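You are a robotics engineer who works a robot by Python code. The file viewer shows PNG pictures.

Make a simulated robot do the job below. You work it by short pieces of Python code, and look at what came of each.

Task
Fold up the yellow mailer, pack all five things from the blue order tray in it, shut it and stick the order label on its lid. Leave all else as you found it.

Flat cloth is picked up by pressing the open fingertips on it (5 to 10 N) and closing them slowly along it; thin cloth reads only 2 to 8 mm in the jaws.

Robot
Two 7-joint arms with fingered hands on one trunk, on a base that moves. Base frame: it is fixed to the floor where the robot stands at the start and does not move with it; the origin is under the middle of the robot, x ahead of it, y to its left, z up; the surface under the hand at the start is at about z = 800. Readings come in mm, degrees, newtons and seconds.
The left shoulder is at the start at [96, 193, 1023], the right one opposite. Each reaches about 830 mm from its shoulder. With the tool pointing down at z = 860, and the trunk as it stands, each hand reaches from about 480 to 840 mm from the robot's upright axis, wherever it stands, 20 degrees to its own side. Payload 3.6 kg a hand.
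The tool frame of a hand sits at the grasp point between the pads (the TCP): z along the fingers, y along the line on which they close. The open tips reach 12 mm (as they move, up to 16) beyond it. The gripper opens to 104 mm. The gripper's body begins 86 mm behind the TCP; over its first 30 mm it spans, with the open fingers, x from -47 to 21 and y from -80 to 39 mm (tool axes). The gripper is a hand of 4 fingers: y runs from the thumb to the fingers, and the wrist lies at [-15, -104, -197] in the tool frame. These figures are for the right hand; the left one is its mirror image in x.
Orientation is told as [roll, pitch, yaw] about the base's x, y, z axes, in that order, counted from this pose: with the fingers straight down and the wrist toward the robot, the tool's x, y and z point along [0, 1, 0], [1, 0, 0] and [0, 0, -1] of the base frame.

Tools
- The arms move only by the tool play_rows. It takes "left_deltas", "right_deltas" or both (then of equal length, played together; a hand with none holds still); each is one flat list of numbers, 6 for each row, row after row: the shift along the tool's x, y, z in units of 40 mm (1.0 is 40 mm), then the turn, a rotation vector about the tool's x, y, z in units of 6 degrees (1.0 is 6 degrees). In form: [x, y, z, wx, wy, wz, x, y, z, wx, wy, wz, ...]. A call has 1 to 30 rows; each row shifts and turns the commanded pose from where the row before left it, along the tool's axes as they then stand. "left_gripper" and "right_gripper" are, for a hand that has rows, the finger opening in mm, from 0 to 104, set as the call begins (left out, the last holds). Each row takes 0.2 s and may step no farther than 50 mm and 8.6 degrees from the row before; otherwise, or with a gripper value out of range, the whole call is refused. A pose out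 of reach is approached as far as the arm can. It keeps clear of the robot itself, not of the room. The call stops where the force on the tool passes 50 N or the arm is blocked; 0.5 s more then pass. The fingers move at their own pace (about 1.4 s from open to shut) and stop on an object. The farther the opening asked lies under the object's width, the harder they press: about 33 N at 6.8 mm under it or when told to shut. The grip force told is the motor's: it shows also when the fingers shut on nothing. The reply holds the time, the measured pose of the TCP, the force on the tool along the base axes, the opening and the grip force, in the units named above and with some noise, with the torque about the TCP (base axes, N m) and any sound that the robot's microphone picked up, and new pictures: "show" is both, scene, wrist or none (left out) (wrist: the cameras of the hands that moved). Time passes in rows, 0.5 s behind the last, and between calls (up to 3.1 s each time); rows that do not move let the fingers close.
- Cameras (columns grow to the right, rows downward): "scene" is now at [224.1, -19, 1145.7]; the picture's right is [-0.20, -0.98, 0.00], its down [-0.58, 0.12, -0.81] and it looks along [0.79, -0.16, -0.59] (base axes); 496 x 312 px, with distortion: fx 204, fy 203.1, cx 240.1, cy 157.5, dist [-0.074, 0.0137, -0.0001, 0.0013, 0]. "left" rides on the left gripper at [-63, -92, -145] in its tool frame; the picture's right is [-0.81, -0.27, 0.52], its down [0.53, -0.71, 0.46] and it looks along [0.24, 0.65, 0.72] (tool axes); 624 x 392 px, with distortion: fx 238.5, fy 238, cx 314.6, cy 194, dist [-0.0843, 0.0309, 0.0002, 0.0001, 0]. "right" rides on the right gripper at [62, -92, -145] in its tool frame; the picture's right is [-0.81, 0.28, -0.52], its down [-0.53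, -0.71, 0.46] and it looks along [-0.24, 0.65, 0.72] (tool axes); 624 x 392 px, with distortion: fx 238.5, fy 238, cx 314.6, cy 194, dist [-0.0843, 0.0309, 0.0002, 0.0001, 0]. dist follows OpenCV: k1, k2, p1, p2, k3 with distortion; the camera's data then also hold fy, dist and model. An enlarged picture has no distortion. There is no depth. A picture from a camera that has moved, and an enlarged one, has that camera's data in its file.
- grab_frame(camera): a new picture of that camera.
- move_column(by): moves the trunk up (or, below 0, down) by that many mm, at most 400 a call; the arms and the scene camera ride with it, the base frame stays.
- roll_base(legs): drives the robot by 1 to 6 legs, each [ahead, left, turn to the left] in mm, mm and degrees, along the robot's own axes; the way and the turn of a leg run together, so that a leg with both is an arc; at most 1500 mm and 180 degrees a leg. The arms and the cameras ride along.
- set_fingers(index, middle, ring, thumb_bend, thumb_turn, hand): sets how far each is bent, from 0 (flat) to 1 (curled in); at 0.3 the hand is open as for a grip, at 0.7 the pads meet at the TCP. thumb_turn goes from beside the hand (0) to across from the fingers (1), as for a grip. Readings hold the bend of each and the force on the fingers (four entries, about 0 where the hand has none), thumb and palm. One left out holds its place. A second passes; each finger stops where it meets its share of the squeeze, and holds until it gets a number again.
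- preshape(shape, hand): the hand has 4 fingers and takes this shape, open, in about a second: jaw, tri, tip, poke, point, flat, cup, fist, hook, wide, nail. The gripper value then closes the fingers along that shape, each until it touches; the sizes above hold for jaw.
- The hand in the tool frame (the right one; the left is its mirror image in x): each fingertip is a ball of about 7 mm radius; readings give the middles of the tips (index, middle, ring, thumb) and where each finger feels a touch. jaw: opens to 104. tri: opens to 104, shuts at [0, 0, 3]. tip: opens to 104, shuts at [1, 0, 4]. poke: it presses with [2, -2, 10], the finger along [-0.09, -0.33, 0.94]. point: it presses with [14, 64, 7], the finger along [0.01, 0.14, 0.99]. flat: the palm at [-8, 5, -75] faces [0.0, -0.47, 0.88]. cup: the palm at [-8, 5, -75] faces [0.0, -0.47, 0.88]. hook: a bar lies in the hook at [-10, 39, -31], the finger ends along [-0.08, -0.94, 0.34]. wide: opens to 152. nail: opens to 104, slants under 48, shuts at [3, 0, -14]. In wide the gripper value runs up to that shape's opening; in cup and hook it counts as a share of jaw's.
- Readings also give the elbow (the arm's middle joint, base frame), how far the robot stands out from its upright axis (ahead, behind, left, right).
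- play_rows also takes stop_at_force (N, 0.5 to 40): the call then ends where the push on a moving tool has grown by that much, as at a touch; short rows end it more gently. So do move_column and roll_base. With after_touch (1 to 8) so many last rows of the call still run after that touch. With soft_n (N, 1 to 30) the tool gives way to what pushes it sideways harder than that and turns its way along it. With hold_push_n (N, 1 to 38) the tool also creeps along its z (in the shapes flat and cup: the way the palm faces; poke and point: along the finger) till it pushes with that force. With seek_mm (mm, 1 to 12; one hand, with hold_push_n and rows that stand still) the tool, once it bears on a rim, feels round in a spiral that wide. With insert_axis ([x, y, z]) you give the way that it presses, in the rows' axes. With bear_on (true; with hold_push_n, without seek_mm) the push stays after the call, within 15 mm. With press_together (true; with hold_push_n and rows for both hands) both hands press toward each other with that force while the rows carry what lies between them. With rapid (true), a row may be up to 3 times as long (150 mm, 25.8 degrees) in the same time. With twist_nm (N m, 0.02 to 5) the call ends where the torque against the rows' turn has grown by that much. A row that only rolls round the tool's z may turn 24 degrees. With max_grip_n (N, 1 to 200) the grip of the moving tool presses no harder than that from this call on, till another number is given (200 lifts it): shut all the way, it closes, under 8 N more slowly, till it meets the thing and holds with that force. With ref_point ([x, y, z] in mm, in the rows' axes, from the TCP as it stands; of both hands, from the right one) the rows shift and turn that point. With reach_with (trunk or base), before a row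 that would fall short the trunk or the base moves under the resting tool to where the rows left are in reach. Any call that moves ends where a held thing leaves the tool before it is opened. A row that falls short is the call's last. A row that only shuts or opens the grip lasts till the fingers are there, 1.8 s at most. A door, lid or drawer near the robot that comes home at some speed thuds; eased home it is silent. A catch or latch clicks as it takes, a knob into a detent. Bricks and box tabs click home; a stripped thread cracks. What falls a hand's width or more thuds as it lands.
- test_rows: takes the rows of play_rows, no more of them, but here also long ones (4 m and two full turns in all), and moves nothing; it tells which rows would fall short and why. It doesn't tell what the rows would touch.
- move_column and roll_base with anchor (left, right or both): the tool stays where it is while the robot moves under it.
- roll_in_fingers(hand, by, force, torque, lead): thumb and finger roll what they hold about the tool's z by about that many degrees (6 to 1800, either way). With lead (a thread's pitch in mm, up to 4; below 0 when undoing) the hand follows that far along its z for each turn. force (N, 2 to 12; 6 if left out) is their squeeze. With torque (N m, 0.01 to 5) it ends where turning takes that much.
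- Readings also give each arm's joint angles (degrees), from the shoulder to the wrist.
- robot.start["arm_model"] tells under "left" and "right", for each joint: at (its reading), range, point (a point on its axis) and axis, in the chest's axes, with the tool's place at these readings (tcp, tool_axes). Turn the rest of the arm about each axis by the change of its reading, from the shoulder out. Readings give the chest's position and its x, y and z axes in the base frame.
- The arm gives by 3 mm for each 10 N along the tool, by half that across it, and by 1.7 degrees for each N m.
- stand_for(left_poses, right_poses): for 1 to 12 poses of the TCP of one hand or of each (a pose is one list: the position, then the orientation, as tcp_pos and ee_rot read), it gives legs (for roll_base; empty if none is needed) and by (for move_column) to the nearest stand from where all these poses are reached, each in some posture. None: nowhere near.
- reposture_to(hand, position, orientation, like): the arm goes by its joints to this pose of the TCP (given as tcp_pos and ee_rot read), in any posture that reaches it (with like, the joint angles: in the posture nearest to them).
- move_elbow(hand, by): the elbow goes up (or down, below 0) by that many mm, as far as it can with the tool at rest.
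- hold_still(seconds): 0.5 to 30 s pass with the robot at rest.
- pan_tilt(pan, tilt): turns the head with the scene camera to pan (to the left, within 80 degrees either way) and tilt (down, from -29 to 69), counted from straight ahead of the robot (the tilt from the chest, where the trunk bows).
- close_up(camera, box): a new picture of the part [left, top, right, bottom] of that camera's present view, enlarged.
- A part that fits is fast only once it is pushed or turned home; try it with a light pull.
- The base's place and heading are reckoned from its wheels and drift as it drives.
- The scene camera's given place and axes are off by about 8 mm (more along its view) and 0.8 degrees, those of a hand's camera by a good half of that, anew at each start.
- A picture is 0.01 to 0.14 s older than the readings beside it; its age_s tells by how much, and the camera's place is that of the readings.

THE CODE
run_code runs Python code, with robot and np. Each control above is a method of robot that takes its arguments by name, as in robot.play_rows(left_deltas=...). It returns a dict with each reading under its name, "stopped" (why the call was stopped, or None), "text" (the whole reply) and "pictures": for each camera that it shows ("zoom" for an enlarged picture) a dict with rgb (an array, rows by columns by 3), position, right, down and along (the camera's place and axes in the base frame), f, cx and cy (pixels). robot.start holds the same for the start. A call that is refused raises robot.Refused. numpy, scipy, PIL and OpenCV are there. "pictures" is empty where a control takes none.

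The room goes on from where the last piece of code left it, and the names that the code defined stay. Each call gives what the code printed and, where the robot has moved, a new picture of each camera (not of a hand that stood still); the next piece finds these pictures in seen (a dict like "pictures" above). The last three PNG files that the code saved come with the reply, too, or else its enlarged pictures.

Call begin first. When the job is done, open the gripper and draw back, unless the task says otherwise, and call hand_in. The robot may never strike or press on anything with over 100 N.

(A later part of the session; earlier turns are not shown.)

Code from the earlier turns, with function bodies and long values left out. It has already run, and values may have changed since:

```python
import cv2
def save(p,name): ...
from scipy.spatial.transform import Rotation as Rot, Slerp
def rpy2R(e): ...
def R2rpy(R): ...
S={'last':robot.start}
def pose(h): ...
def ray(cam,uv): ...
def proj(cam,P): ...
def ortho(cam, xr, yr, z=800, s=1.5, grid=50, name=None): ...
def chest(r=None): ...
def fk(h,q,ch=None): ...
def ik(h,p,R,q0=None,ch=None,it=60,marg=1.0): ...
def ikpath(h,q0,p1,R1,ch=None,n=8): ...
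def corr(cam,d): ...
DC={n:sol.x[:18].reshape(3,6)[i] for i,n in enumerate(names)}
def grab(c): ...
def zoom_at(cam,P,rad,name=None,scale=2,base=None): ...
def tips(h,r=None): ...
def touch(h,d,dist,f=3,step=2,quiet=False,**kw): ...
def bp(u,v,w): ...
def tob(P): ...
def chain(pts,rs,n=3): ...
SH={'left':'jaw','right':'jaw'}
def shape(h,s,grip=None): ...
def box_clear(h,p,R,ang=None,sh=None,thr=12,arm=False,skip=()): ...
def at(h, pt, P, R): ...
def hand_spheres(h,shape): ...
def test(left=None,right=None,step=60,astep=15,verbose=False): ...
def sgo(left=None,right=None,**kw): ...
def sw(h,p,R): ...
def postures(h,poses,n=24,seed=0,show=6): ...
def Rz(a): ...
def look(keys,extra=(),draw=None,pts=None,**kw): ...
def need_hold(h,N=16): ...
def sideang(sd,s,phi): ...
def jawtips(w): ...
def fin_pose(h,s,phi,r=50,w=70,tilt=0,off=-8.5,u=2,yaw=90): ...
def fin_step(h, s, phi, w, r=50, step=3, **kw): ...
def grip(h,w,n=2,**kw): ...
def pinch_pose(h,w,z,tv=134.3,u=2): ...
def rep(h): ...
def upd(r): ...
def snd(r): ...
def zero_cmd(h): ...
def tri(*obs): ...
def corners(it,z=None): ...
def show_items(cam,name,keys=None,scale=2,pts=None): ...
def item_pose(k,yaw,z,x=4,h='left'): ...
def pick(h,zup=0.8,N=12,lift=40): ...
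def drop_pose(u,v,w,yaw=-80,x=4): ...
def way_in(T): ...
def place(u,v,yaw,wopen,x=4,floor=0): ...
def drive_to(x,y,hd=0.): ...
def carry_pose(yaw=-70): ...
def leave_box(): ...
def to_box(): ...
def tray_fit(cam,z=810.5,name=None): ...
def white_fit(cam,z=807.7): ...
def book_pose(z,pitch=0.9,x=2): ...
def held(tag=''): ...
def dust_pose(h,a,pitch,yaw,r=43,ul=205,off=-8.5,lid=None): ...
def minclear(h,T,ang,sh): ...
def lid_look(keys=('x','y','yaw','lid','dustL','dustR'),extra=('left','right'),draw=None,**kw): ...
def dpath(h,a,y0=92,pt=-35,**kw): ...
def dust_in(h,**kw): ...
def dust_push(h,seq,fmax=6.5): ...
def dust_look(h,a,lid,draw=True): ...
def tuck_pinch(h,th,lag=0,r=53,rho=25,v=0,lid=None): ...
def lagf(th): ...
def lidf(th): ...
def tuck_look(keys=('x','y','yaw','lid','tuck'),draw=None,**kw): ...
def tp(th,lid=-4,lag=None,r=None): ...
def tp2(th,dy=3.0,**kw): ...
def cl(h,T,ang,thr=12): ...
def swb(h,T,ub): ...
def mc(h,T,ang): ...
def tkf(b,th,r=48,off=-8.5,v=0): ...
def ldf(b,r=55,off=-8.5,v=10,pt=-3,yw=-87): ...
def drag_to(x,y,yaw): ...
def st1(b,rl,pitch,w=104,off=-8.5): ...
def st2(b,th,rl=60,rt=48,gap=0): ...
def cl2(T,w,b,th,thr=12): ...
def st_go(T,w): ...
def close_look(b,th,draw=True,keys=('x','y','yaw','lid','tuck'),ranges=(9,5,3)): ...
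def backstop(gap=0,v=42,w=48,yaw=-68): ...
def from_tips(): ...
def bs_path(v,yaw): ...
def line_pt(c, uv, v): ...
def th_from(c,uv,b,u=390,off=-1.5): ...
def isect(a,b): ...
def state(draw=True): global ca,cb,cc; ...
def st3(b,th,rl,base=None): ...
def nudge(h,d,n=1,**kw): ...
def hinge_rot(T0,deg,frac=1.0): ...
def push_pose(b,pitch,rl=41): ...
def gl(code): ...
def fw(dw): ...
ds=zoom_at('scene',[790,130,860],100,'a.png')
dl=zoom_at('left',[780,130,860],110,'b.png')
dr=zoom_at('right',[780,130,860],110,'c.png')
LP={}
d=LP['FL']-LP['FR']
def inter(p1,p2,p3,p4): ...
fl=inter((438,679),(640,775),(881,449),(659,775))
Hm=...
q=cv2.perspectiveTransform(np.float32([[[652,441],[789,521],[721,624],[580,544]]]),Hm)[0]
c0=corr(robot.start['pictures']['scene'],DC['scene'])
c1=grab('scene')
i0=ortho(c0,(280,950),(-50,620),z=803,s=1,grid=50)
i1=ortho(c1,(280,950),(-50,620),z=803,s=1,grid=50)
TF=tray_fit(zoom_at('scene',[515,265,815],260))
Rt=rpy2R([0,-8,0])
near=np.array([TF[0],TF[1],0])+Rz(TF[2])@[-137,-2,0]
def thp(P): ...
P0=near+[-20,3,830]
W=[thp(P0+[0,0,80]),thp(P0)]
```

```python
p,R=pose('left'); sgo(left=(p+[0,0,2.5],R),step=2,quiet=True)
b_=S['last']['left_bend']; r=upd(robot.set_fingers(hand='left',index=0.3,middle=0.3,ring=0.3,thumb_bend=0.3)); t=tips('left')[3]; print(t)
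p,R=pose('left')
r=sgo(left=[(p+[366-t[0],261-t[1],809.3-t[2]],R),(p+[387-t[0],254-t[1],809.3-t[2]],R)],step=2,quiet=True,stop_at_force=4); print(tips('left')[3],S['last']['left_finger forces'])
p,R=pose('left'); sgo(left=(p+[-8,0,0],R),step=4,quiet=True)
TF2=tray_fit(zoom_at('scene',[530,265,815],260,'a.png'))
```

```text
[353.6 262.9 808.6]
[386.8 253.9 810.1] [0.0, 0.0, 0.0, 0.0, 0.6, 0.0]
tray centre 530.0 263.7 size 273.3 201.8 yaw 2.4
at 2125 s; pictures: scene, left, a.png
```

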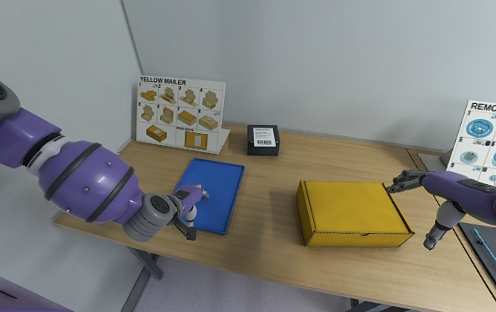

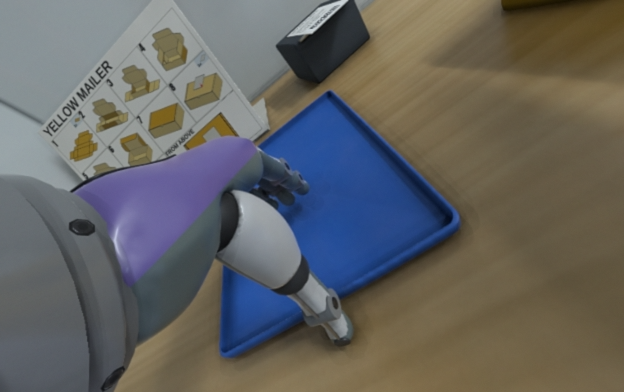

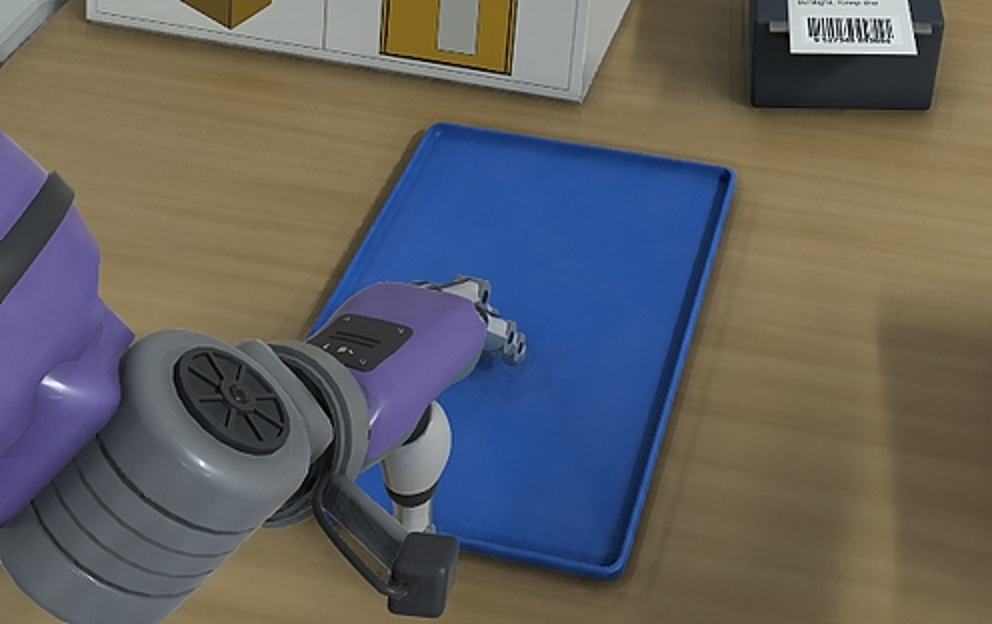

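```python
p,R=pose('left'); t=tips('left')[3]
def tw(x,y): return (p+[x-t[0],y-t[1],809.6-t[2]],R)
r=sgo(left=[tw(379,232),tw(387.5,232),tw(396,226.5)],step=2,quiet=True,stop_at_force=4); print(tips('left')[3],S['last']['left_finger forces'])
p,R=pose('left'); sgo(left=[(p+[-8,0,0],R),(p+[-10,0,60],R)],step=8,quiet=True)
X,Y,H=S['last']['robot x, y, heading']
sgo(left=(np.array([420,Y+300,1030.]),rpy2R([0,-15,-30])),step=25,quiet=True)
shape('left','jaw',104)
TF2=tray_fit(zoom_at('scene',[530,265,815],260,'a.png'))
```

```text
[394.6 225.3 809.3] [0.0, 0.0, 0.0, 0.1, 0.4, 0.0]
tray centre 535.8 262.5 size 273.6 201.7 yaw 3.4
at 2135 s; pictures: scene, left, a.png
```

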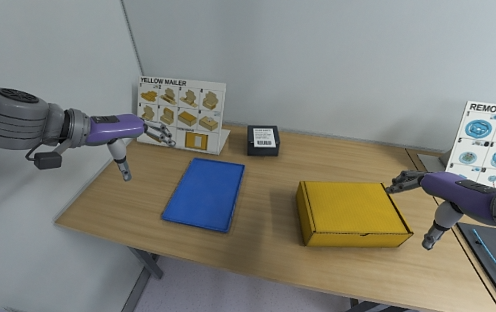

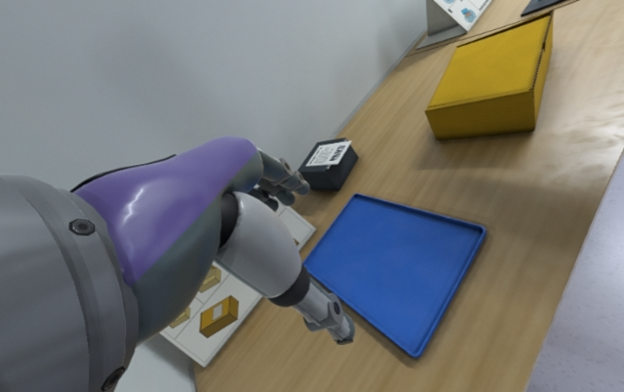

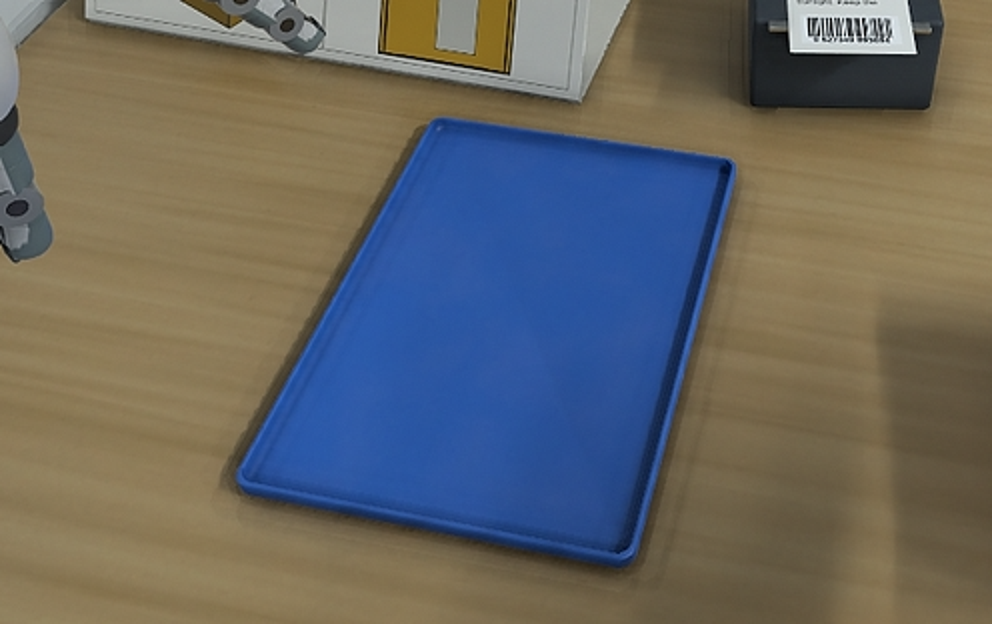

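```python
r=upd(robot.move_column(by=-80,anchor='both')); print(r['stopped'],r['chest position'],r['chest axes'],pose('right')[0],pose('left')[0],r['stands out'])
look(('x','y','yaw'),('left','right'),pts=((bp(0,0,60),200),),ranges=(9,5,3))
LYAW=14.1; LF=(LP['FL']+LP['FR'])/2; LF[2]=874.4; eu=Rz(LYAW)@[1,0,0.]; ev=Rz(LYAW)@[0,1,0.]
def evalp(h,p,R,dch,sh=20.):
    c,Rc=chest(); ch=(c+dch,Rc); q=np.array(S['last'][h+'_joint angles']); P,Rt,_,_=fk(h,q,ch)
    for k in range(1,7):
        pk=P+(p-P)*k/6; Rk=Rot.from_rotvec(Rot.from_matrix(R@Rt.T).as_rotvec()*k/6).as_matrix()@Rt
        q,err=ik(h,pk,Rk,q,ch)
    _,_,pts,_=fk(h,q,ch); sp,lab=hand_spheres(h,sh); Wd=np.c_[sp[:,:3]@R.T+p,sp[:,3]]
    w=p+R@np.array([-15 if h=='right' else 15,-104,-197]); d=pts[3]-w; L=np.linalg.norm(d); d/=L
    cc_=np.array(chain([w+d*70,w+d*120,w+d*190,w+d*L],[52,62,45,62],2)); Wd=np.vstack([Wd,cc_]); lab=lab+['forearm']*len(cc_)
    Q=tob(Wd[:,:3]); dd=np.linalg.norm(np.maximum(np.abs(Q-[0,0,40])-[85,127,41],0),axis=1)-Wd[:,3]; i=dd.argmin(); dz=Wd[:,2]-Wd[:,3]-800; j=dz.argmin()
    return 'err %.0f sw %.0f q %s elbow %s box %.0f %s table %.0f %s'%(err,np.linalg.norm(w-pts[1]),q.round(),pts[3].round(),dd[i],lab[i],dz[j],lab[j])
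for pit in (-55,-60,-66):
  for dch in ([0,0,0],[20,60,0],[30,100,0]):
    print(pit,dch,evalp('right',LF+eu*12,rpy2R([0,pit,LYAW]),np.array(dch,float)))
```

```text
None [50.6, 31.6, 1142.2] [[0.8599, 0.001, -0.5105], [-0.0012, 1.0, 0.0], [0.5105, 0.0007, 0.8599]] [ 437.3 -208.1 1001.9] [ 419.9  330.3 1032.7] [522.0, 269.0, 500.0, 570.0]
x 530.2(0.4)  y -156.2(0.4)  yaw 12.4(0.1) | n 107 inl 0.93
-55 [0, 0, 0] err 0 sw 549 q [ 83.   5. -68.  60. -52. -37. 102.] elbow [ 321. -158.  948.] box -21 forearm table 51 thumbtip
-55 [20, 60, 0] err 0 sw 512 q [ 78.  16. -66.  75. -48. -37.  97.] elbow [ 323. -162.  934.] box -27 forearm table 51 thumbtip
-55 [30, 100, 0] err 0 sw 494 q [ 76.  23. -64.  81. -47. -35.  96.] elbow [ 318. -158.  930.] box -28 forearm table 51 thumbtip
-60 [0, 0, 0] err 0 sw 556 q [ 81.   3. -67.  57. -66. -37. 112.] elbow [ 315. -151.  939.] box -34 forearm table 35 wrist
-60 [20, 60, 0] err 0 sw 520 q [ 76.  15. -64.  72. -62. -36. 107.] elbow [ 315. -155.  923.] box -41 forearm table 35 wrist
-60 [30, 100, 0] err 0 sw 502 q [ 73.  21. -61.  79. -61. -34. 106.] elbow [ 309. -150.  918.] box -41 forearm table 35 wrist
-66 [0, 0, 0] err 0 sw 567 q [ 80.   1. -67.  51. -81. -40. 126.] elbow [ 311. -140.  935.] box -43 forearm table 12 wrist
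-66 [20, 60, 0] err 0 sw 532 q [ 74.  13. -63.  67. -79. -38. 120.] elbow [ 310. -145.  915.] box -48 forearm table 12 wrist
-66 [30, 100, 0] err 0 sw 514 q [ 71.  19. -60.  74. -79. -36. 120.] elbow [ 304. -140.  909.] box -46 forearm table 12 wrist
at 2137 s; pictures: scene, 3012_zoom.png
```

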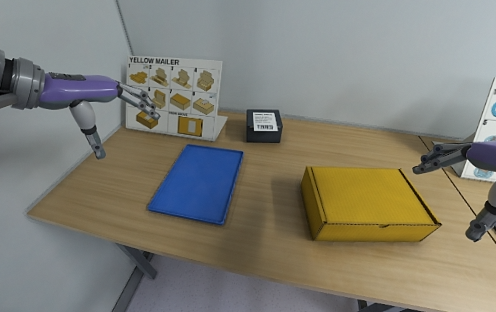

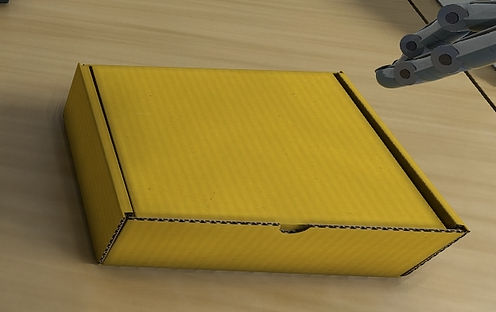

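```python
def flipR(yaw,tilt):
    z=Rz(yaw)@[np.cos(np.radians(tilt)),0,-np.sin(np.radians(tilt))]; y=Rz(yaw)@[-np.sin(np.radians(tilt)),0,-np.cos(np.radians(tilt))]; return np.c_[np.cross(y,z),y,z]
PG=LF+eu*12
print('left thumb-below')
for yaw in (14,0,-15):
  for dch in ([0,0,0],[20,-120,0]):
    print(yaw,dch,evalp('left',PG,rpy2R([0,-62,yaw]),np.array(dch,float)))
print('flipped')
for h,yaws in (('right',(14,40,70)),('left',(14,-15,-45))):
  for yaw in yaws:
    for dch in ([0,0,0],):
        print(h,yaw,dch,evalp(h,PG,flipR(yaw,5),np.array(dch,float)))
    postures(h,[(PG,flipR(yaw,5))],n=16,show=3)
```

```text
left thumb-below
14 [0, 0, 0] err 87 sw 535 q [-65. 146.  62.  93. -22. -66. 124.] elbow [ 338.  378. 1091.] box -0 cam table 27 wrist
14 [20, -120, 0] err 23 sw 498 q [-65. 146.  53.  87. -24. -76. 134.] elbow [ 356.  260. 1087.] box -0 cam table 27 wrist
0 [0, 0, 0] err 62 sw 520 q [-65. 146.  60.  89. -31. -58. 132.] elbow [ 337.  378. 1090.] box 45 cam table 27 wrist
0 [20, -120, 0] err 3 sw 495 q [-65. 146.  47.  82. -36. -70. 147.] elbow [ 355.  261. 1085.] box 45 cam table 27 wrist
-15 [0, 0, 0] err 42 sw 523 q [-65. 146.  57.  83. -46. -50. 145.] elbow [ 337.  379. 1089.] box 94 cam table 27 wrist
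-15 [20, -120, 0] err 0 sw 511 q [-65. 143.  45.  75. -57. -60. 164.] elbow [ 345.  277. 1086.] box 94 cam table 27 wrist
flipped
right 14 [0, 0, 0] err 0 sw 555 q [ 116.   -1. -113.   57.   49.  -42. -106.] elbow [ 378. -128. 1097.] box 85 cam table 26 middle
0 24 [ 110.    1. -100.   57.   41.  -47. -113.] [ 110.    1. -100.   57.   41.  -47. -113.] elbow [ 374. -137. 1068.]
0 20 [  89.   -3.  -57.   57.   15.  -58. -139.] [  89.   -3.  -57.   57.   15.  -58. -139.] elbow [ 339. -118.  981.]
0 19 [  88.   -4.  -55.   57.   14.  -58. -140.] [  88.   -4.  -55.   57.   14.  -58. -140.] elbow [ 337. -115.  978.]
right 40 [0, 0, 0] err 0 sw 555 q [ 83.  -1. -37.  57.  36. -54. 171.] elbow [ 329. -137.  961.] box 38 forearm table 26 middle
0 25 [  86.    2.  -45.   57. -139.   52.   -5.] [  86.    2.  -45.   57. -139.   52.   -5.] elbow [ 336. -149.  970.]
0 13 [ 124.    3. -131.   57.  100.  -12. -159.] [ 124.    3. -131.   57.  100.  -12. -159.] elbow [ 381. -156. 1132.]
0 12 [ 113.    9. -106.   57.   77.  -25. -160.] [ 113.    9. -106.   57.   77.  -25. -160.] elbow [ 377. -182. 1084.]
right 70 [0, 0, 0] err 10 sw 611 q [102.  -2. -58.  19.  98. -57. 112.] elbow [ 368. -124. 1048.] box 73 wrist table 26 middle
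left 14 [0, 0, 0] err 79 sw 534 q [ -65.  146.   76.   91. -145.   51.   88.] elbow [ 340.  376. 1098.] box 71 wrist table 26 middle
0 36 [ 102.   13.  -84.   67.   25.  -69. -101.] [ 102.   13.  -84.   67.   25.  -69. -101.] elbow [ 362.  267. 1033.]
0 36 [108.  13. -96.  67.  33. -66. -95.] [108.  13. -96.  67.  33. -66. -95.] elbow [ 370.  267. 1063.]
0 30 [  86.    7.  -53.   67.    4.  -74. -120.] [  86.    7.  -53.   67.    4.  -74. -120.] elbow [333. 239. 967.]
left -15 [0, 0, 0] err 30 sw 505 q [ -65.  146.   74.   84.   43.  -34. -117.] elbow [ 340.  376. 1097.] box 115 palm table 26 middle
0 35 [ 118.   26. -112.   77.   44.  -36. -111.] [ 118.   26. -112.   77.   44.  -36. -111.] elbow [ 359.  337. 1107.]
0 28 [  88.   24.  -61.   77.   32.  -54. -144.] [  88.   24.  -61.   77.   32.  -54. -144.] elbow [323. 330. 984.]
0 27 [  87.   24.  -60.   77.   31.  -55. -145.] [  87.   24.  -60.   77.   31.  -55. -145.] elbow [321. 328. 980.]
left -45 [0, 0, 0] err 14 sw 540 q [-65. 146.  73.  70. 109. -22. 158.] elbow [ 339.  376. 1096.] box 159 ring table 26 middle
0 55 [103.  32. -83.  64. -86.  35. -22.] [103.  32. -83.  64. -86.  35. -22.] elbow [ 335.  364. 1048.]
0 55 [105.  32. -87.  64. -83.  33. -22.] [105.  32. -87.  64. -83.  33. -22.] elbow [ 337.  365. 1056.]
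0 55 [106.  32. -90.  64. -80.  31. -23.] [106.  32. -90.  64. -80.  31. -23.] elbow [ 339.  365. 1062.]
at 2137 s; pictures: none, as the robot has not moved
```

```python
def qspheres(h,q,sh,ch=None):
    P,R,pts,_=fk(h,q,ch); sp,lab=hand_spheres(h,sh); Wd=np.c_[sp[:,:3]@R.T+P,sp[:,3]]
    w=P+R@np.array([-15 if h=='right' else 15,-104,-197]); d=pts[3]-w; L=np.linalg.norm(d); d/=L
    c_=np.array(chain([w+d*70,w+d*120,w+d*190,w+d*L],[52,62,45,62],2)); return np.vstack([Wd,c_]),lab+['forearm']*len(c_),P
def qpath(h,q0,q1,sh=104.,n=12):
    o='left' if h=='right' else 'right'; Wo,_,_=qspheres(o,S['last'][o+'_joint angles'],104.)
    for k in range(n+1):
        Wd,lab,P=qspheres(h,np.array(q0)+(np.array(q1)-np.array(q0))*k/n,sh); lo=Wd[:,2]-Wd[:,3]
        D=(np.linalg.norm(Wd[:,None,:3]-Wo[None,:,:3],axis=2)-Wd[:,None,3]-Wo[None,:,3]).min()
        print(k,P.round(),'low',lo.min().round(),lab[lo.argmin()],'xmax',(Wd[:,0]+Wd[:,3]).max().round(),'ymax',(Wd[:,1]+Wd[:,3]).max().round(),'other',D.round())
qR0=S['last']['right_joint angles']; qL0=S['last']['left_joint angles']; print(qR0,qL0)
PA=np.array([600,-20,1000.]); qa,err=ik('right',PA,flipR(14,5),[110,10,-100,75,45,-45,-108]); print(qa.round(),err)
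qpath('right',qR0,qa)
# placing posture from a stand at y=-100
c_,Rc_=chest()
for dch in ([0,-130,0],[-40,-130,0],[-40,-130,60],[0,-60,60]):
    ch=(c_+dch,Rc_); Pp=bp(-32,-19,128)
    q,err=ikpath('right',qa,Pp,flipR(12.4,28),ch); _,_,pts,_=fk('right',q,ch); print(dch,q.round(),round(err,1),pts[3].round())
print('left')
PL=np.array([450,300,1030.]); res=postures('left',[(PL,rpy2R([0,-15,-30]))],n=16,show=5)
```

```text
[108.3, 87.9, -66.9, 135.9, 76.0, -55.5, 30.2] [41.9, 135.8, -28.4, 129.9, 13.3, 14.0, 99.2]
[ 126.   37.  -99.  117.   45.  -67. -102.] 0.023842019166435625
0 [ 437. -208. 1001.] low 982.0 thumbtip xmax 509.0 ymax -172.0 other 465.0
1 [ 451. -203.  993.] low 975.0 thumbtip xmax 522.0 ymax -158.0 other 453.0
2 [ 467. -196.  986.] low 971.0 thumbtip xmax 533.0 ymax -145.0 other 438.0
3 [ 483. -189.  981.] low 970.0 indextip xmax 543.0 ymax -125.0 other 419.0
4 [ 499. -179.  978.] low 960.0 indextip xmax 552.0 ymax -105.0 other 401.0
5 [ 516. -168.  977.] low 951.0 indextip xmax 559.0 ymax -88.0 other 385.0
6 [ 532. -154.  977.] low 943.0 indextip xmax 566.0 ymax -72.0 other 371.0
7 [ 548. -137.  979.] low 937.0 indextip xmax 571.0 ymax -58.0 other 357.0
8 [ 562. -118.  983.] low 932.0 indextip xmax 576.0 ymax -43.0 other 340.0
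9 [575. -96. 987.] low 930.0 indextip xmax 593.0 ymax -28.0 other 327.0
10 [586. -72. 992.] low 930.0 indextip xmax 605.0 ymax -15.0 other 316.0
11 [594. -47. 996.] low 931.0 middle xmax 612.0 ymax -2.0 other 306.0
12 [ 600.  -20. 1000.] low 930.0 middle xmax 614.0 ymax 12.0 other 288.0
[0, -130, 0] [ 126.   41. -100.  126.   65.  -75. -103.] 0.0 [ 321. -475. 1151.]
[-40, -130, 0] [ 126.   39. -100.  117.   67.  -72. -110.] 0.0 [ 287. -466. 1152.]
[-40, -130, 60] [ 120.   38. -104.  115.   58.  -68. -107.] 0.0 [ 291. -461. 1181.]
[0, -60, 60] [ 121.   54. -107.  127.   56.  -66. -110.] 0.0 [ 276. -455. 1184.]
left
0 54 [ 93.  93. -50. 129.  91. -47.   9.] [ 93.  93. -50. 129.  91. -47.   9.] elbow [  82.  537. 1146.]
0 47 [ 42.  72.  12. 129.  83. -68.   8.] [ 42.  72.  12. 129.  83. -68.   8.] elbow [ 113.  523. 1050.]
0 47 [ 42.  73.  12. 129.  84. -68.   8.] [ 42.  73.  12. 129.  84. -68.   8.] elbow [ 112.  524. 1052.]
0 43 [ 44.  69.  12. 129.  82. -72.   8.] [ 44.  69.  12. 129.  82. -72.   8.] elbow [ 120.  518. 1036.]
0 17 [ 35. 130. -15. 129. -31.   9. 146.] [ 35. 130. -15. 129. -31.   9. 146.] elbow [  82.  470. 1326.]
at 2137 s; pictures: none, as the robot has not moved
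```

```python
r=upd(robot.preshape(shape='tri',hand='right'))
for w_ in (30,0):
    r=upd(robot.play_rows(right_deltas=[0]*6,right_gripper=w_,max_grip_n=6)); r=upd(robot.hold_still(seconds=1)); print(w_,r['right_fingertips'],r['right_grip_width'],r['right_bend'],r['right_touch'] if 'right_touch' in r else '')
r=upd(robot.play_rows(right_deltas=[0]*6,right_gripper=26)); SH['right']=26.
Rf=flipR(14,5)
r=upd(robot.reposture_to(hand='right',position=[600.,-20.,1000.],orientation=[float(x) for x in R2rpy(Rf)],like=[float(x) for x in qa]))
print(r['stopped'],r['right_joint angles'],pose('right')[0],np.degrees(Rot.from_matrix(pose('right')[1]@Rf.T).magnitude()),r['right_ee_rot'])
r=drive_to(15,62,0); print(r['stands out'],pose('right')[0])
```

```text
30 [[8.1, 21.0, 4.2], [-8.8, 22.4, 4.1], [-25.7, -7.3, -54.9], [0.0, -22.3, 3.5]] 30.6 [0.59, 0.58, 0.95, 0.58, 1.0] 
0 [[8.8, 1.9, 3.9], [-9.4, 2.1, 2.5], [-24.6, -6.3, -65.1], [0.0, -5.9, 2.6]] 0.0 [0.71, 0.71, 1.0, 0.7, 1.0] 
None [127.0, 37.2, -98.0, 117.2, 45.1, -68.0, -102.2] [ 600.   -20.9 1000.2] 0.16794077485352701 [1.1, 85.1, -165.0]
at [14.4, 60.1, -0.1] None
[627.0, 270.0, 499.0, 422.0] [624.7   6.7 999.9]
at 2149 s; pictures: scene, right, left
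```

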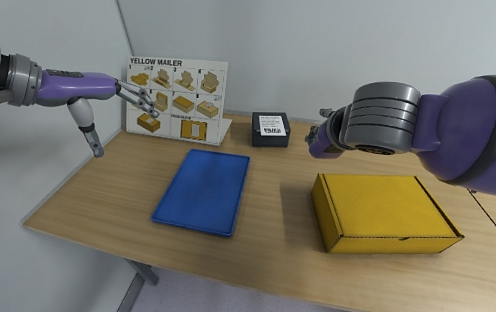

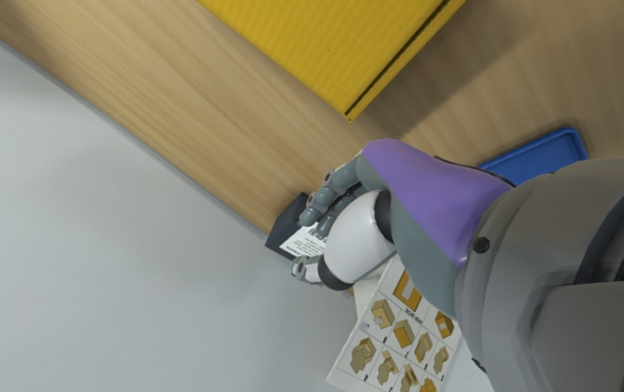

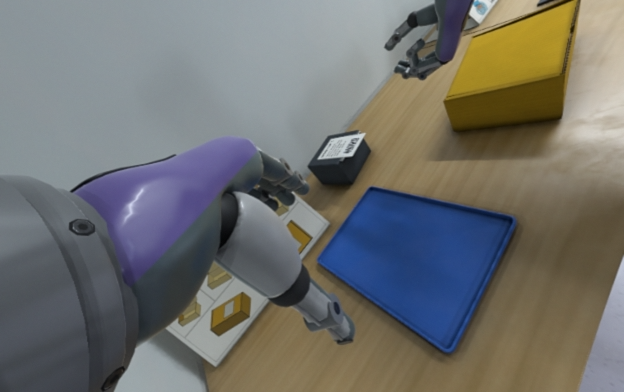

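```python
def label_corners(c,guess,name=None):
    # white quad detection, corners ordered like guess (4x3 world pts)
    im=c['rgb'].astype(np.float32); g=im.min(2); uv=proj(c,guess)
    m=np.zeros(g.shape,np.uint8); cv2.fillConvexPoly(m,np.round(uv).astype(np.int32),1); ref=np.percentile(g[m>0],75)
    out=[]
    for i in range(4):
        a,b=uv[i],uv[(i+1)%4]; t=(b-a)/np.linalg.norm(b-a); n=np.array([t[1],-t[0]])
        if n@(a-uv.mean(0))<0: n=-n
        pts=[]
        for s in np.linspace(0.08,0.92,30):
            o=a+(b-a)*s; ss=np.arange(-RNG,RNG+.01,0.5); q=o+ss[:,None]*n
            if q.min()<1 or q[:,0].max()>g.shape[1]-2 or q[:,1].max()>g.shape[0]-2: continue
            pr=cv2.remap(g,q[:,0].astype(np.float32)[None],q[:,1].astype(np.float32)[None],cv2.INTER_LINEAR)[0]
            k=np.where(pr>0.8*ref)[0]
            if len(k)==0 or k[-1]>len(ss)-6: continue
            k=k[-1]; lo=pr[k+4]; hi=pr[max(k-3,0):k+1].max(); th=(lo+hi)/2
            if hi-lo<25: continue
            j=k-3+np.where(pr[k-3:k+5]>th)[0][-1] if k>=3 else k
            pts.append(o+n*(ss[j]+0.5*(pr[j]-th)/max(pr[j]-pr[j+1],1e-3)))
        out.append(np.array(pts).reshape(-1,2))
    if name:
        v=cv2.resize(c['rgb'],None,fx=2,fy=2,interpolation=cv2.INTER_CUBIC)
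        cv2.polylines(v,[np.round((uv+.5)*2-.5).astype(np.int32)],True,(0,90,255),1,cv2.LINE_AA)
        for P_ in out:
            for u_ in P_: cv2.circle(v,tuple(np.round((u_+.5)*2-.5).astype(int)),2,(255,0,0),-1)
        save(v,name)
    return out
LLOC=np.array([[-57.2,38.25,0],[-57.2,-38.25,0],[57.2,-38.25,0],[57.2,38.25,0]])
def label_fit(cams,Tl,rng=(14,6,3),names=None):
    from scipy.optimize import least_squares
    global RNG
    p_,R_=Tl
    for it,RNG in enumerate(rng):
        G=p_+LLOC@R_.T; obs=[(c,label_corners(c,G,names[i] if names and it==len(rng)-1 else None)) for i,c in enumerate(cams)]
        def res(x):
            Rx=Rot.from_rotvec(x[3:]/60).as_matrix()@R_; Gx=p_+x[:3]+LLOC@Rx.T; o=[]
            for c,E in obs:
                for i in range(4):
                    if len(E[i])==0: continue
                    n=np.cross(Gx[i]-c['position'],Gx[(i+1)%4]-c['position']); n/=np.linalg.norm(n)
                    o.append(ray(c,E[i])@n*np.linalg.norm(p_-c['position']))
            return np.concatenate(o+[x*0.01])
        s=least_squares(res,np.zeros(6),loss='cauchy',f_scale=0.7); p_=p_+s.x[:3]; R_=Rot.from_rotvec(s.x[3:]/60).as_matrix()@R_
    print('label',p_.round(1),Rot.from_matrix(R_).as_euler('xyz',degrees=True).round(1),'n',[[len(e) for e in E] for c,E in obs],'inl %.2f'%np.mean(np.abs(s.fun)<1))
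    return p_,R_
Tl=(LF+eu*57.2,Rz(LYAW))
Tl=label_fit([zoom_at('scene',Tl[0],110),zoom_at('left',Tl[0],110)],Tl,names=['a.png','b.png'])
eu=Tl[1][:,0].copy(); eu[2]=0; LYAW=np.degrees(np.arctan2(eu[1],eu[0])); LF=Tl[0]-Tl[1][:,0]*57.2; print(LF,LYAW)
Rf=flipR(LYAW,2)
W=[(LF-eu*60+[0,0,60],Rf),(LF-eu*40,Rf)]
print(test(right=W+[(LF+eu*7,Rf)]),box_clear('right',*W[1],sh=26.,arm=True,thr=40),sw('right',LF+eu*7,Rf))
sgo(right=W,step=15,quiet=True); print(pose('right')[0],tips('right').round(1),S['last']['right_joint angles'])
```

```text
label [773.2 124.3 877.4] [ 0.7  0.3 13.6] n [[16, 30, 30, 30], [30, 30, 18, 30]] inl 1.00
[717.5 110.9 877.8] 13.560830121566518
True [('table', 'middle', 26)] 509
[678.7 102.2 877.6] [[684.2  94.7 857.4]
 [679.4 111.5 857.8]
 [619.3 113.2 886.1]
 [682.8 103.2 898.2]] [111.3, 16.0, -102.5, 90.3, 27.2, -59.7, -95.2]
at 2152 s; pictures: scene, right, a.png, b.png
```

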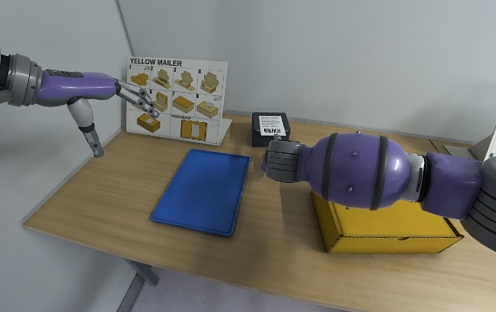

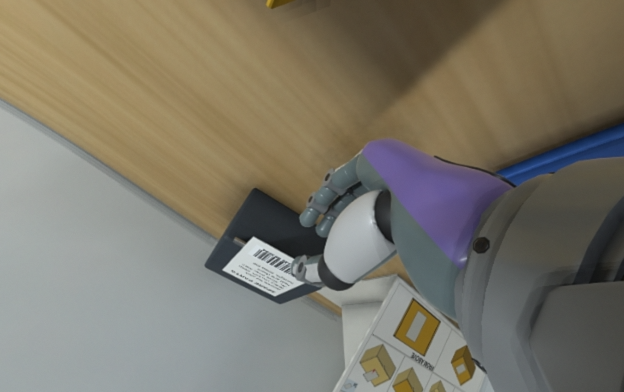

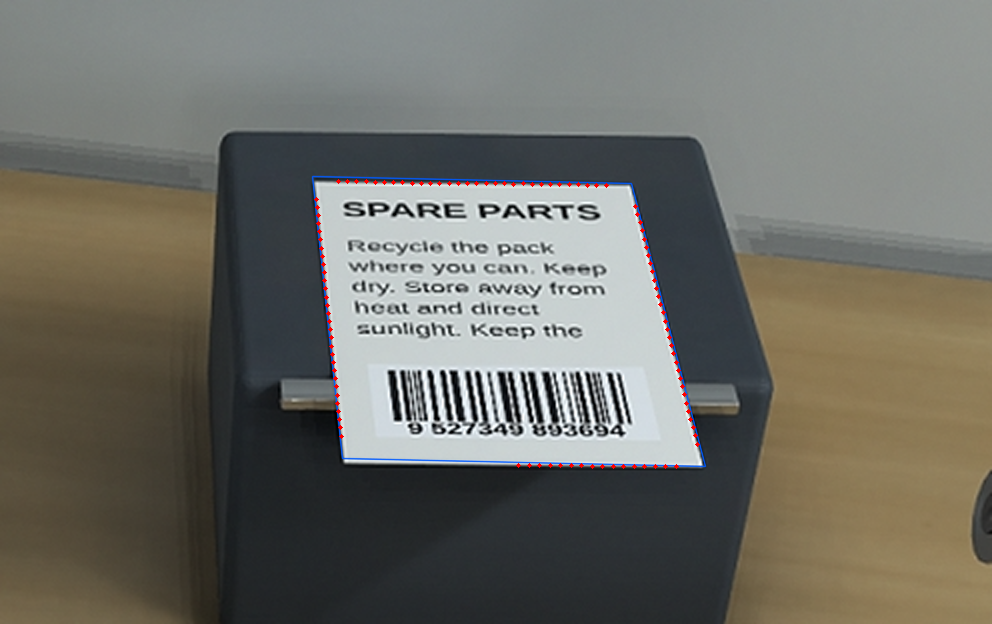

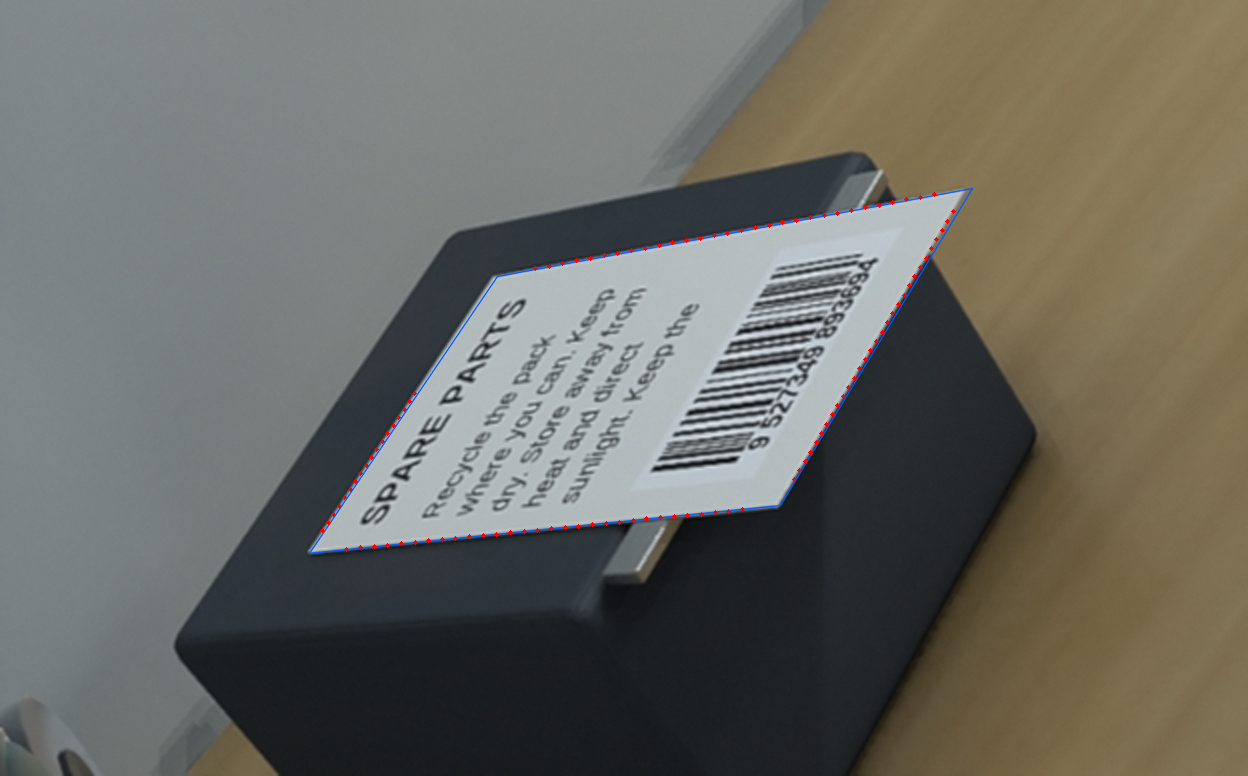

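```python
T_=(Tl[0]+[2,0,-2],Rz(14))
cs=[zoom_at('scene',T_[0],110),zoom_at('left',T_[0],110),zoom_at('right',T_[0],110)]
Tl=label_fit(cs,T_,rng=(18,8,4,4),names=['a.png','b.png','c.png'])
T2=label_fit(cs[1:],Tl,rng=(8,4)); T3=label_fit(cs[2:],Tl,rng=(8,4))
for t_ in (Tl,T2,T3): print((t_[0]-t_[1][:,0]*57.2).round(1))
```

```text
label [773.3 124.3 877.2] [ 0.5  0.7 13.5] n [[10, 30, 30, 30], [28, 29, 0, 30], [1, 1, 3, 21]] inl 0.98
label [774.7 124.3 877.2] [ 0.4 -0.2 13.9] n [[29, 29, 30, 30], [1, 0, 0, 21]] inl 1.00
label [779.1 129.1 873.7] [ 0.3  1.1 14.1] n [[1, 29, 30, 21]] inl 1.00
[717.7 111.  877.9]
[719.2 110.5 877. ]
[723.6 115.2 874.8]
at 2152 s; pictures: a.png, b.png, c.png
```

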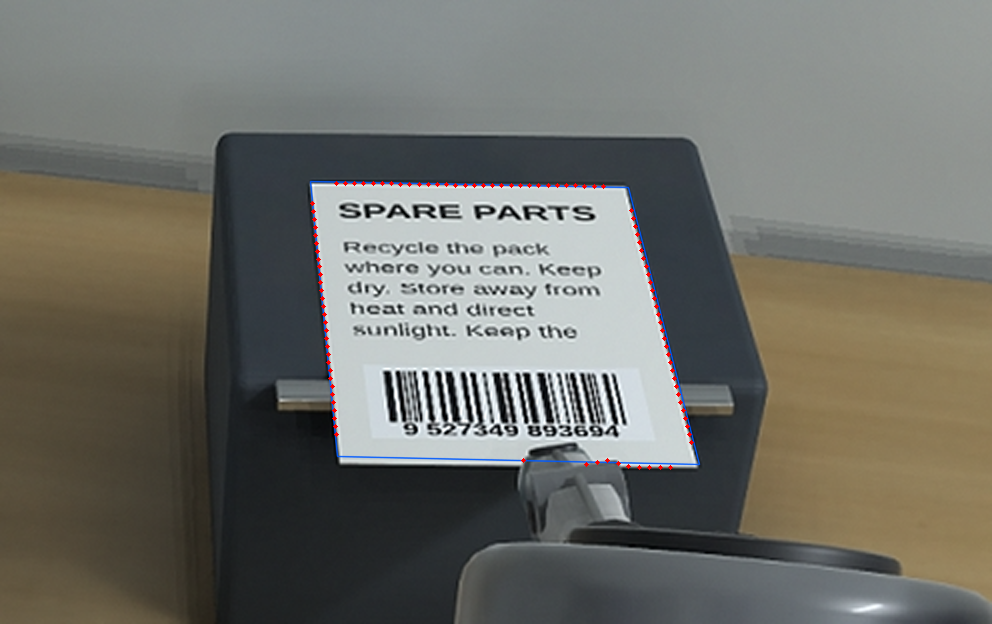

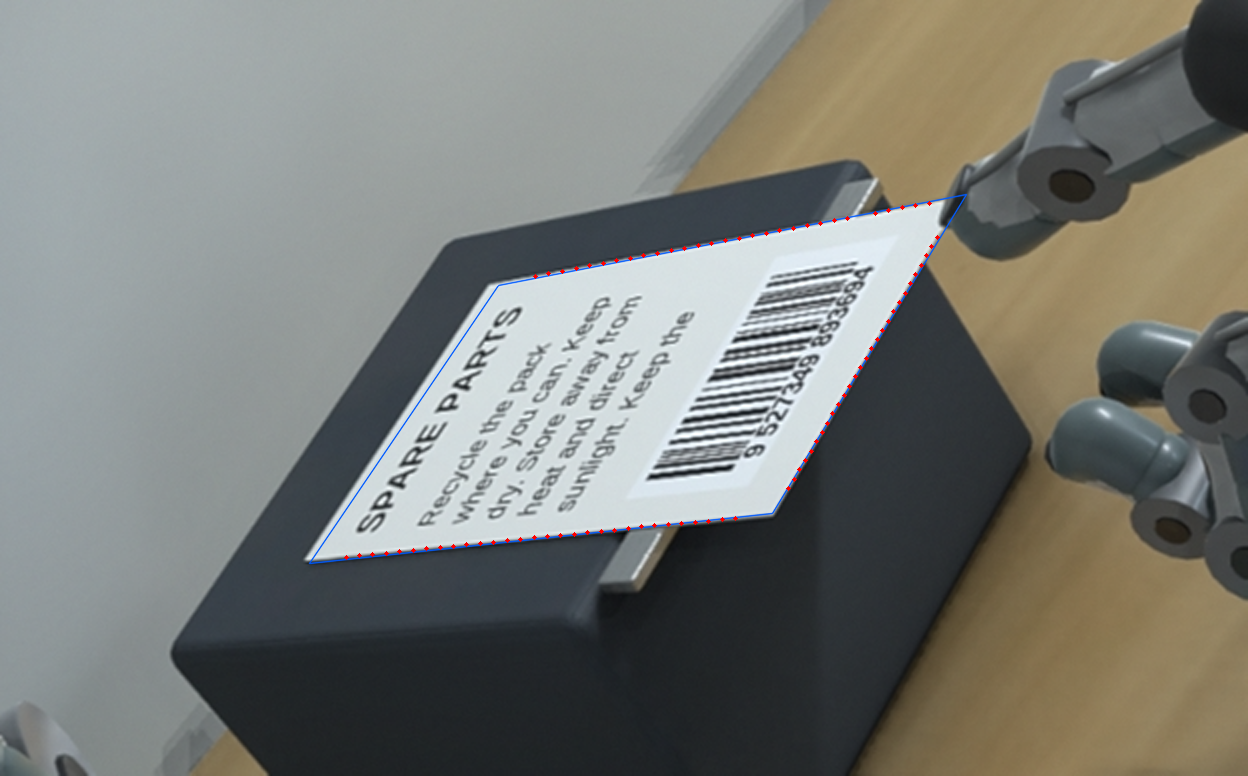

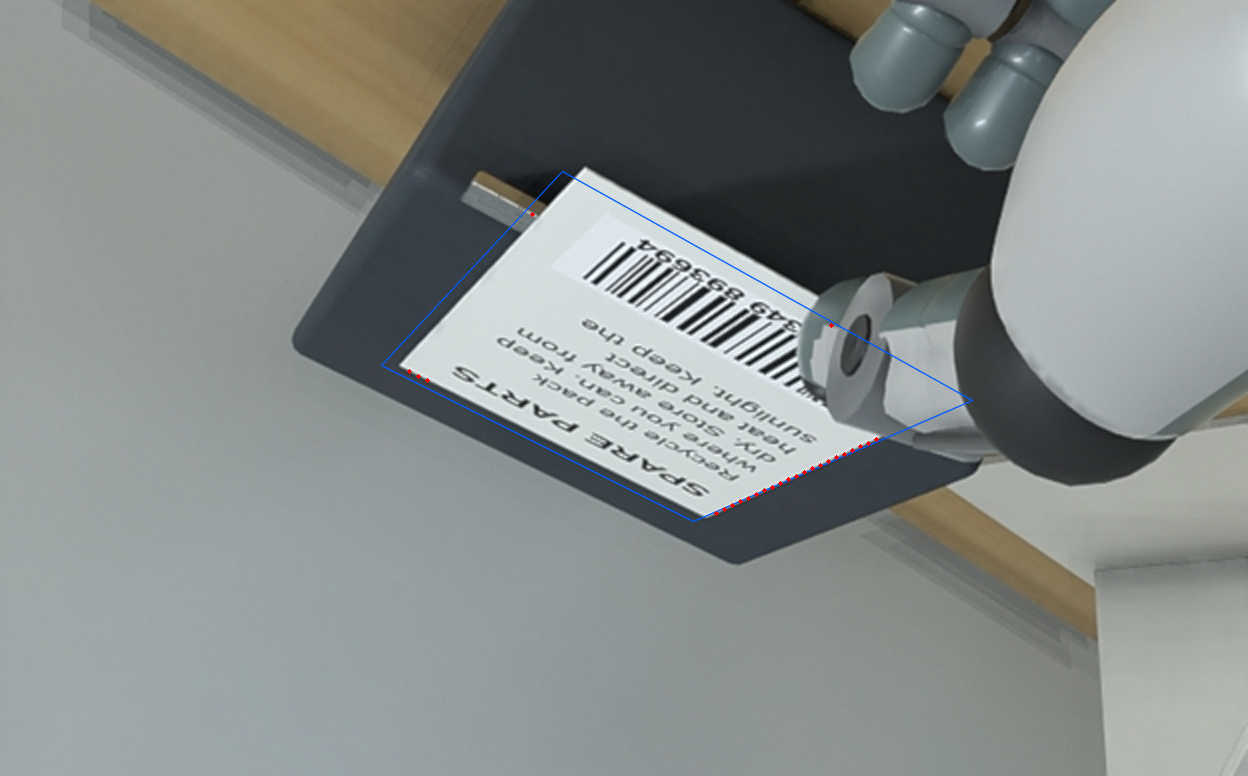

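```python
for nm,obs in dict(FR=((cs[0],(697,468)),(cs[2],(585,167))),BR=((cs[0],(627,187)),(cs[1],(490,283)),(cs[2],(400,366))),
   BL=((cs[0],(311,184)),(cs[1],(305,560)),(cs[2],(707,516))),FL=((cs[0],(339,464)),(cs[1],(773,514))),
   BRlr=((cs[1],(490,283)),(cs[2],(400,366))),BLlr=((cs[1],(305,560)),(cs[2],(707,516))),
   index=((cs[1],(1142,366)),(cs[2],(897,64))),middle=((cs[1],(1098,447)),(cs[2],(990,124)))).items():
    P,e=tri(*obs); print(nm,P.round(1),round(e,1))
print(tips('right').round(1))
for c in cs: print(((proj(c,tips('right'))+.5)*2-.5).round())
T3=label_fit(cs[2:],T3,rng=(6,4),names=['c.png']); print((T3[0]-T3[1][:,0]*57.2).round(1))
```

```text
FR [721.9  74.4 878.5] 1.0
BR [835.8 102.  877.2] 2.2
BL [818.2 175.2 876.9] 2.0
FL [709.2 147.6 876.7] 0.7
BRlr [835.3 102.8 877.3] 1.8
BLlr [818.  175.8 876.9] 1.8
index [680.4  93.5 859.5] 0.7
middle [677.2 110.6 858.8] 0.4
[[684.2  94.7 857.4]
 [679.4 111.5 857.8]
 [619.3 113.2 886.1]
 [682.8 103.2 898.2]]
[[563. 645.]
 [479. 644.]
 [439. 724.]
 [545. 483.]]
[[1130.  382.]
 [1090.  456.]
 [1310.  355.]
 [ 992.  230.]]
[[ 886.   69.]
 [ 983.  128.]
 [1334.  200.]
 [ 851.  347.]]
label [779.2 129.1 873.7] [ 0.3  1.1 14.1] n [[1, 29, 30, 21]] inl 1.00
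[723.7 115.2 874.9]
at 2152 s; pictures: c.png
```

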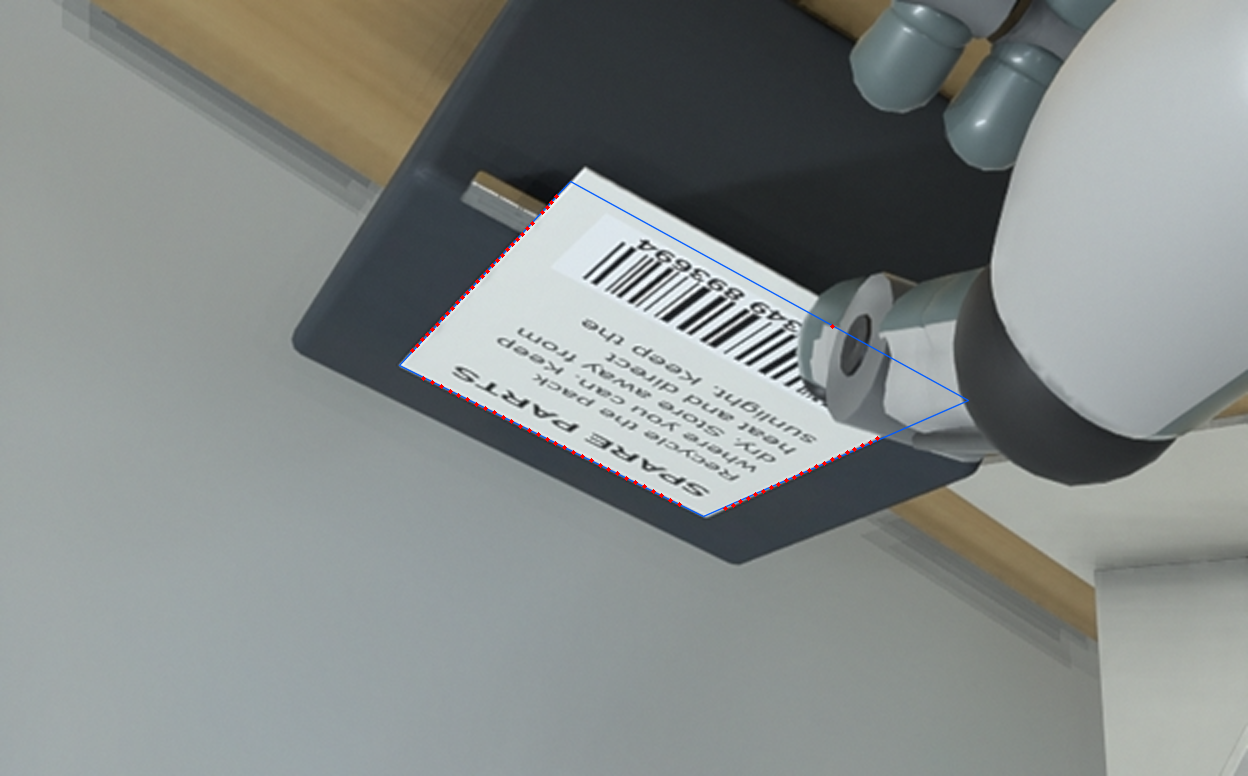

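```python
LF=np.array([718,111.5,876.]); LYAW=13.9; eu=Rz(LYAW)@[1,0,0.]; Rf=flipR(LYAW,1)
sgo(right=(LF-eu*14,Rf),step=6,quiet=True)
r=sgo(right=(LF+eu*6,Rf),step=2,quiet=True,stop_at_force=2); print(pose('right')[0],tips('right').round(1),S['last']['right_finger forces'])
r=upd(robot.play_rows(right_deltas=[0]*12,right_gripper=12,max_grip_n=5)); print(tips('right').round(1),S['last']['right_finger forces'],r['right_grip_width'])
cs=[zoom_at('scene',LF+eu*15,70,'a.png'),zoom_at('left',LF+eu*15,70,'b.png'),zoom_at('right',LF+eu*15,70,'c.png')]
```

```text
[723.5 112.6 876.3] [[729.5 105.3 856.1]
 [724.6 122.1 856.6]
 [663.8 123.  883.5]
 [727.1 113.5 897. ]] [0.0, 0.0, 0.0, 0.1, 0.1, 0.0]
[[729.  105.3 863.3]
 [725.7 122.2 864.8]
 [663.7 123.  883.5]
 [725.9 113.6 890.1]] [0.0, 0.0, 0.0, 0.1, 0.0, 0.0] 12.0
at 2157 s; pictures: scene, right, a.png, b.png, c.png
```

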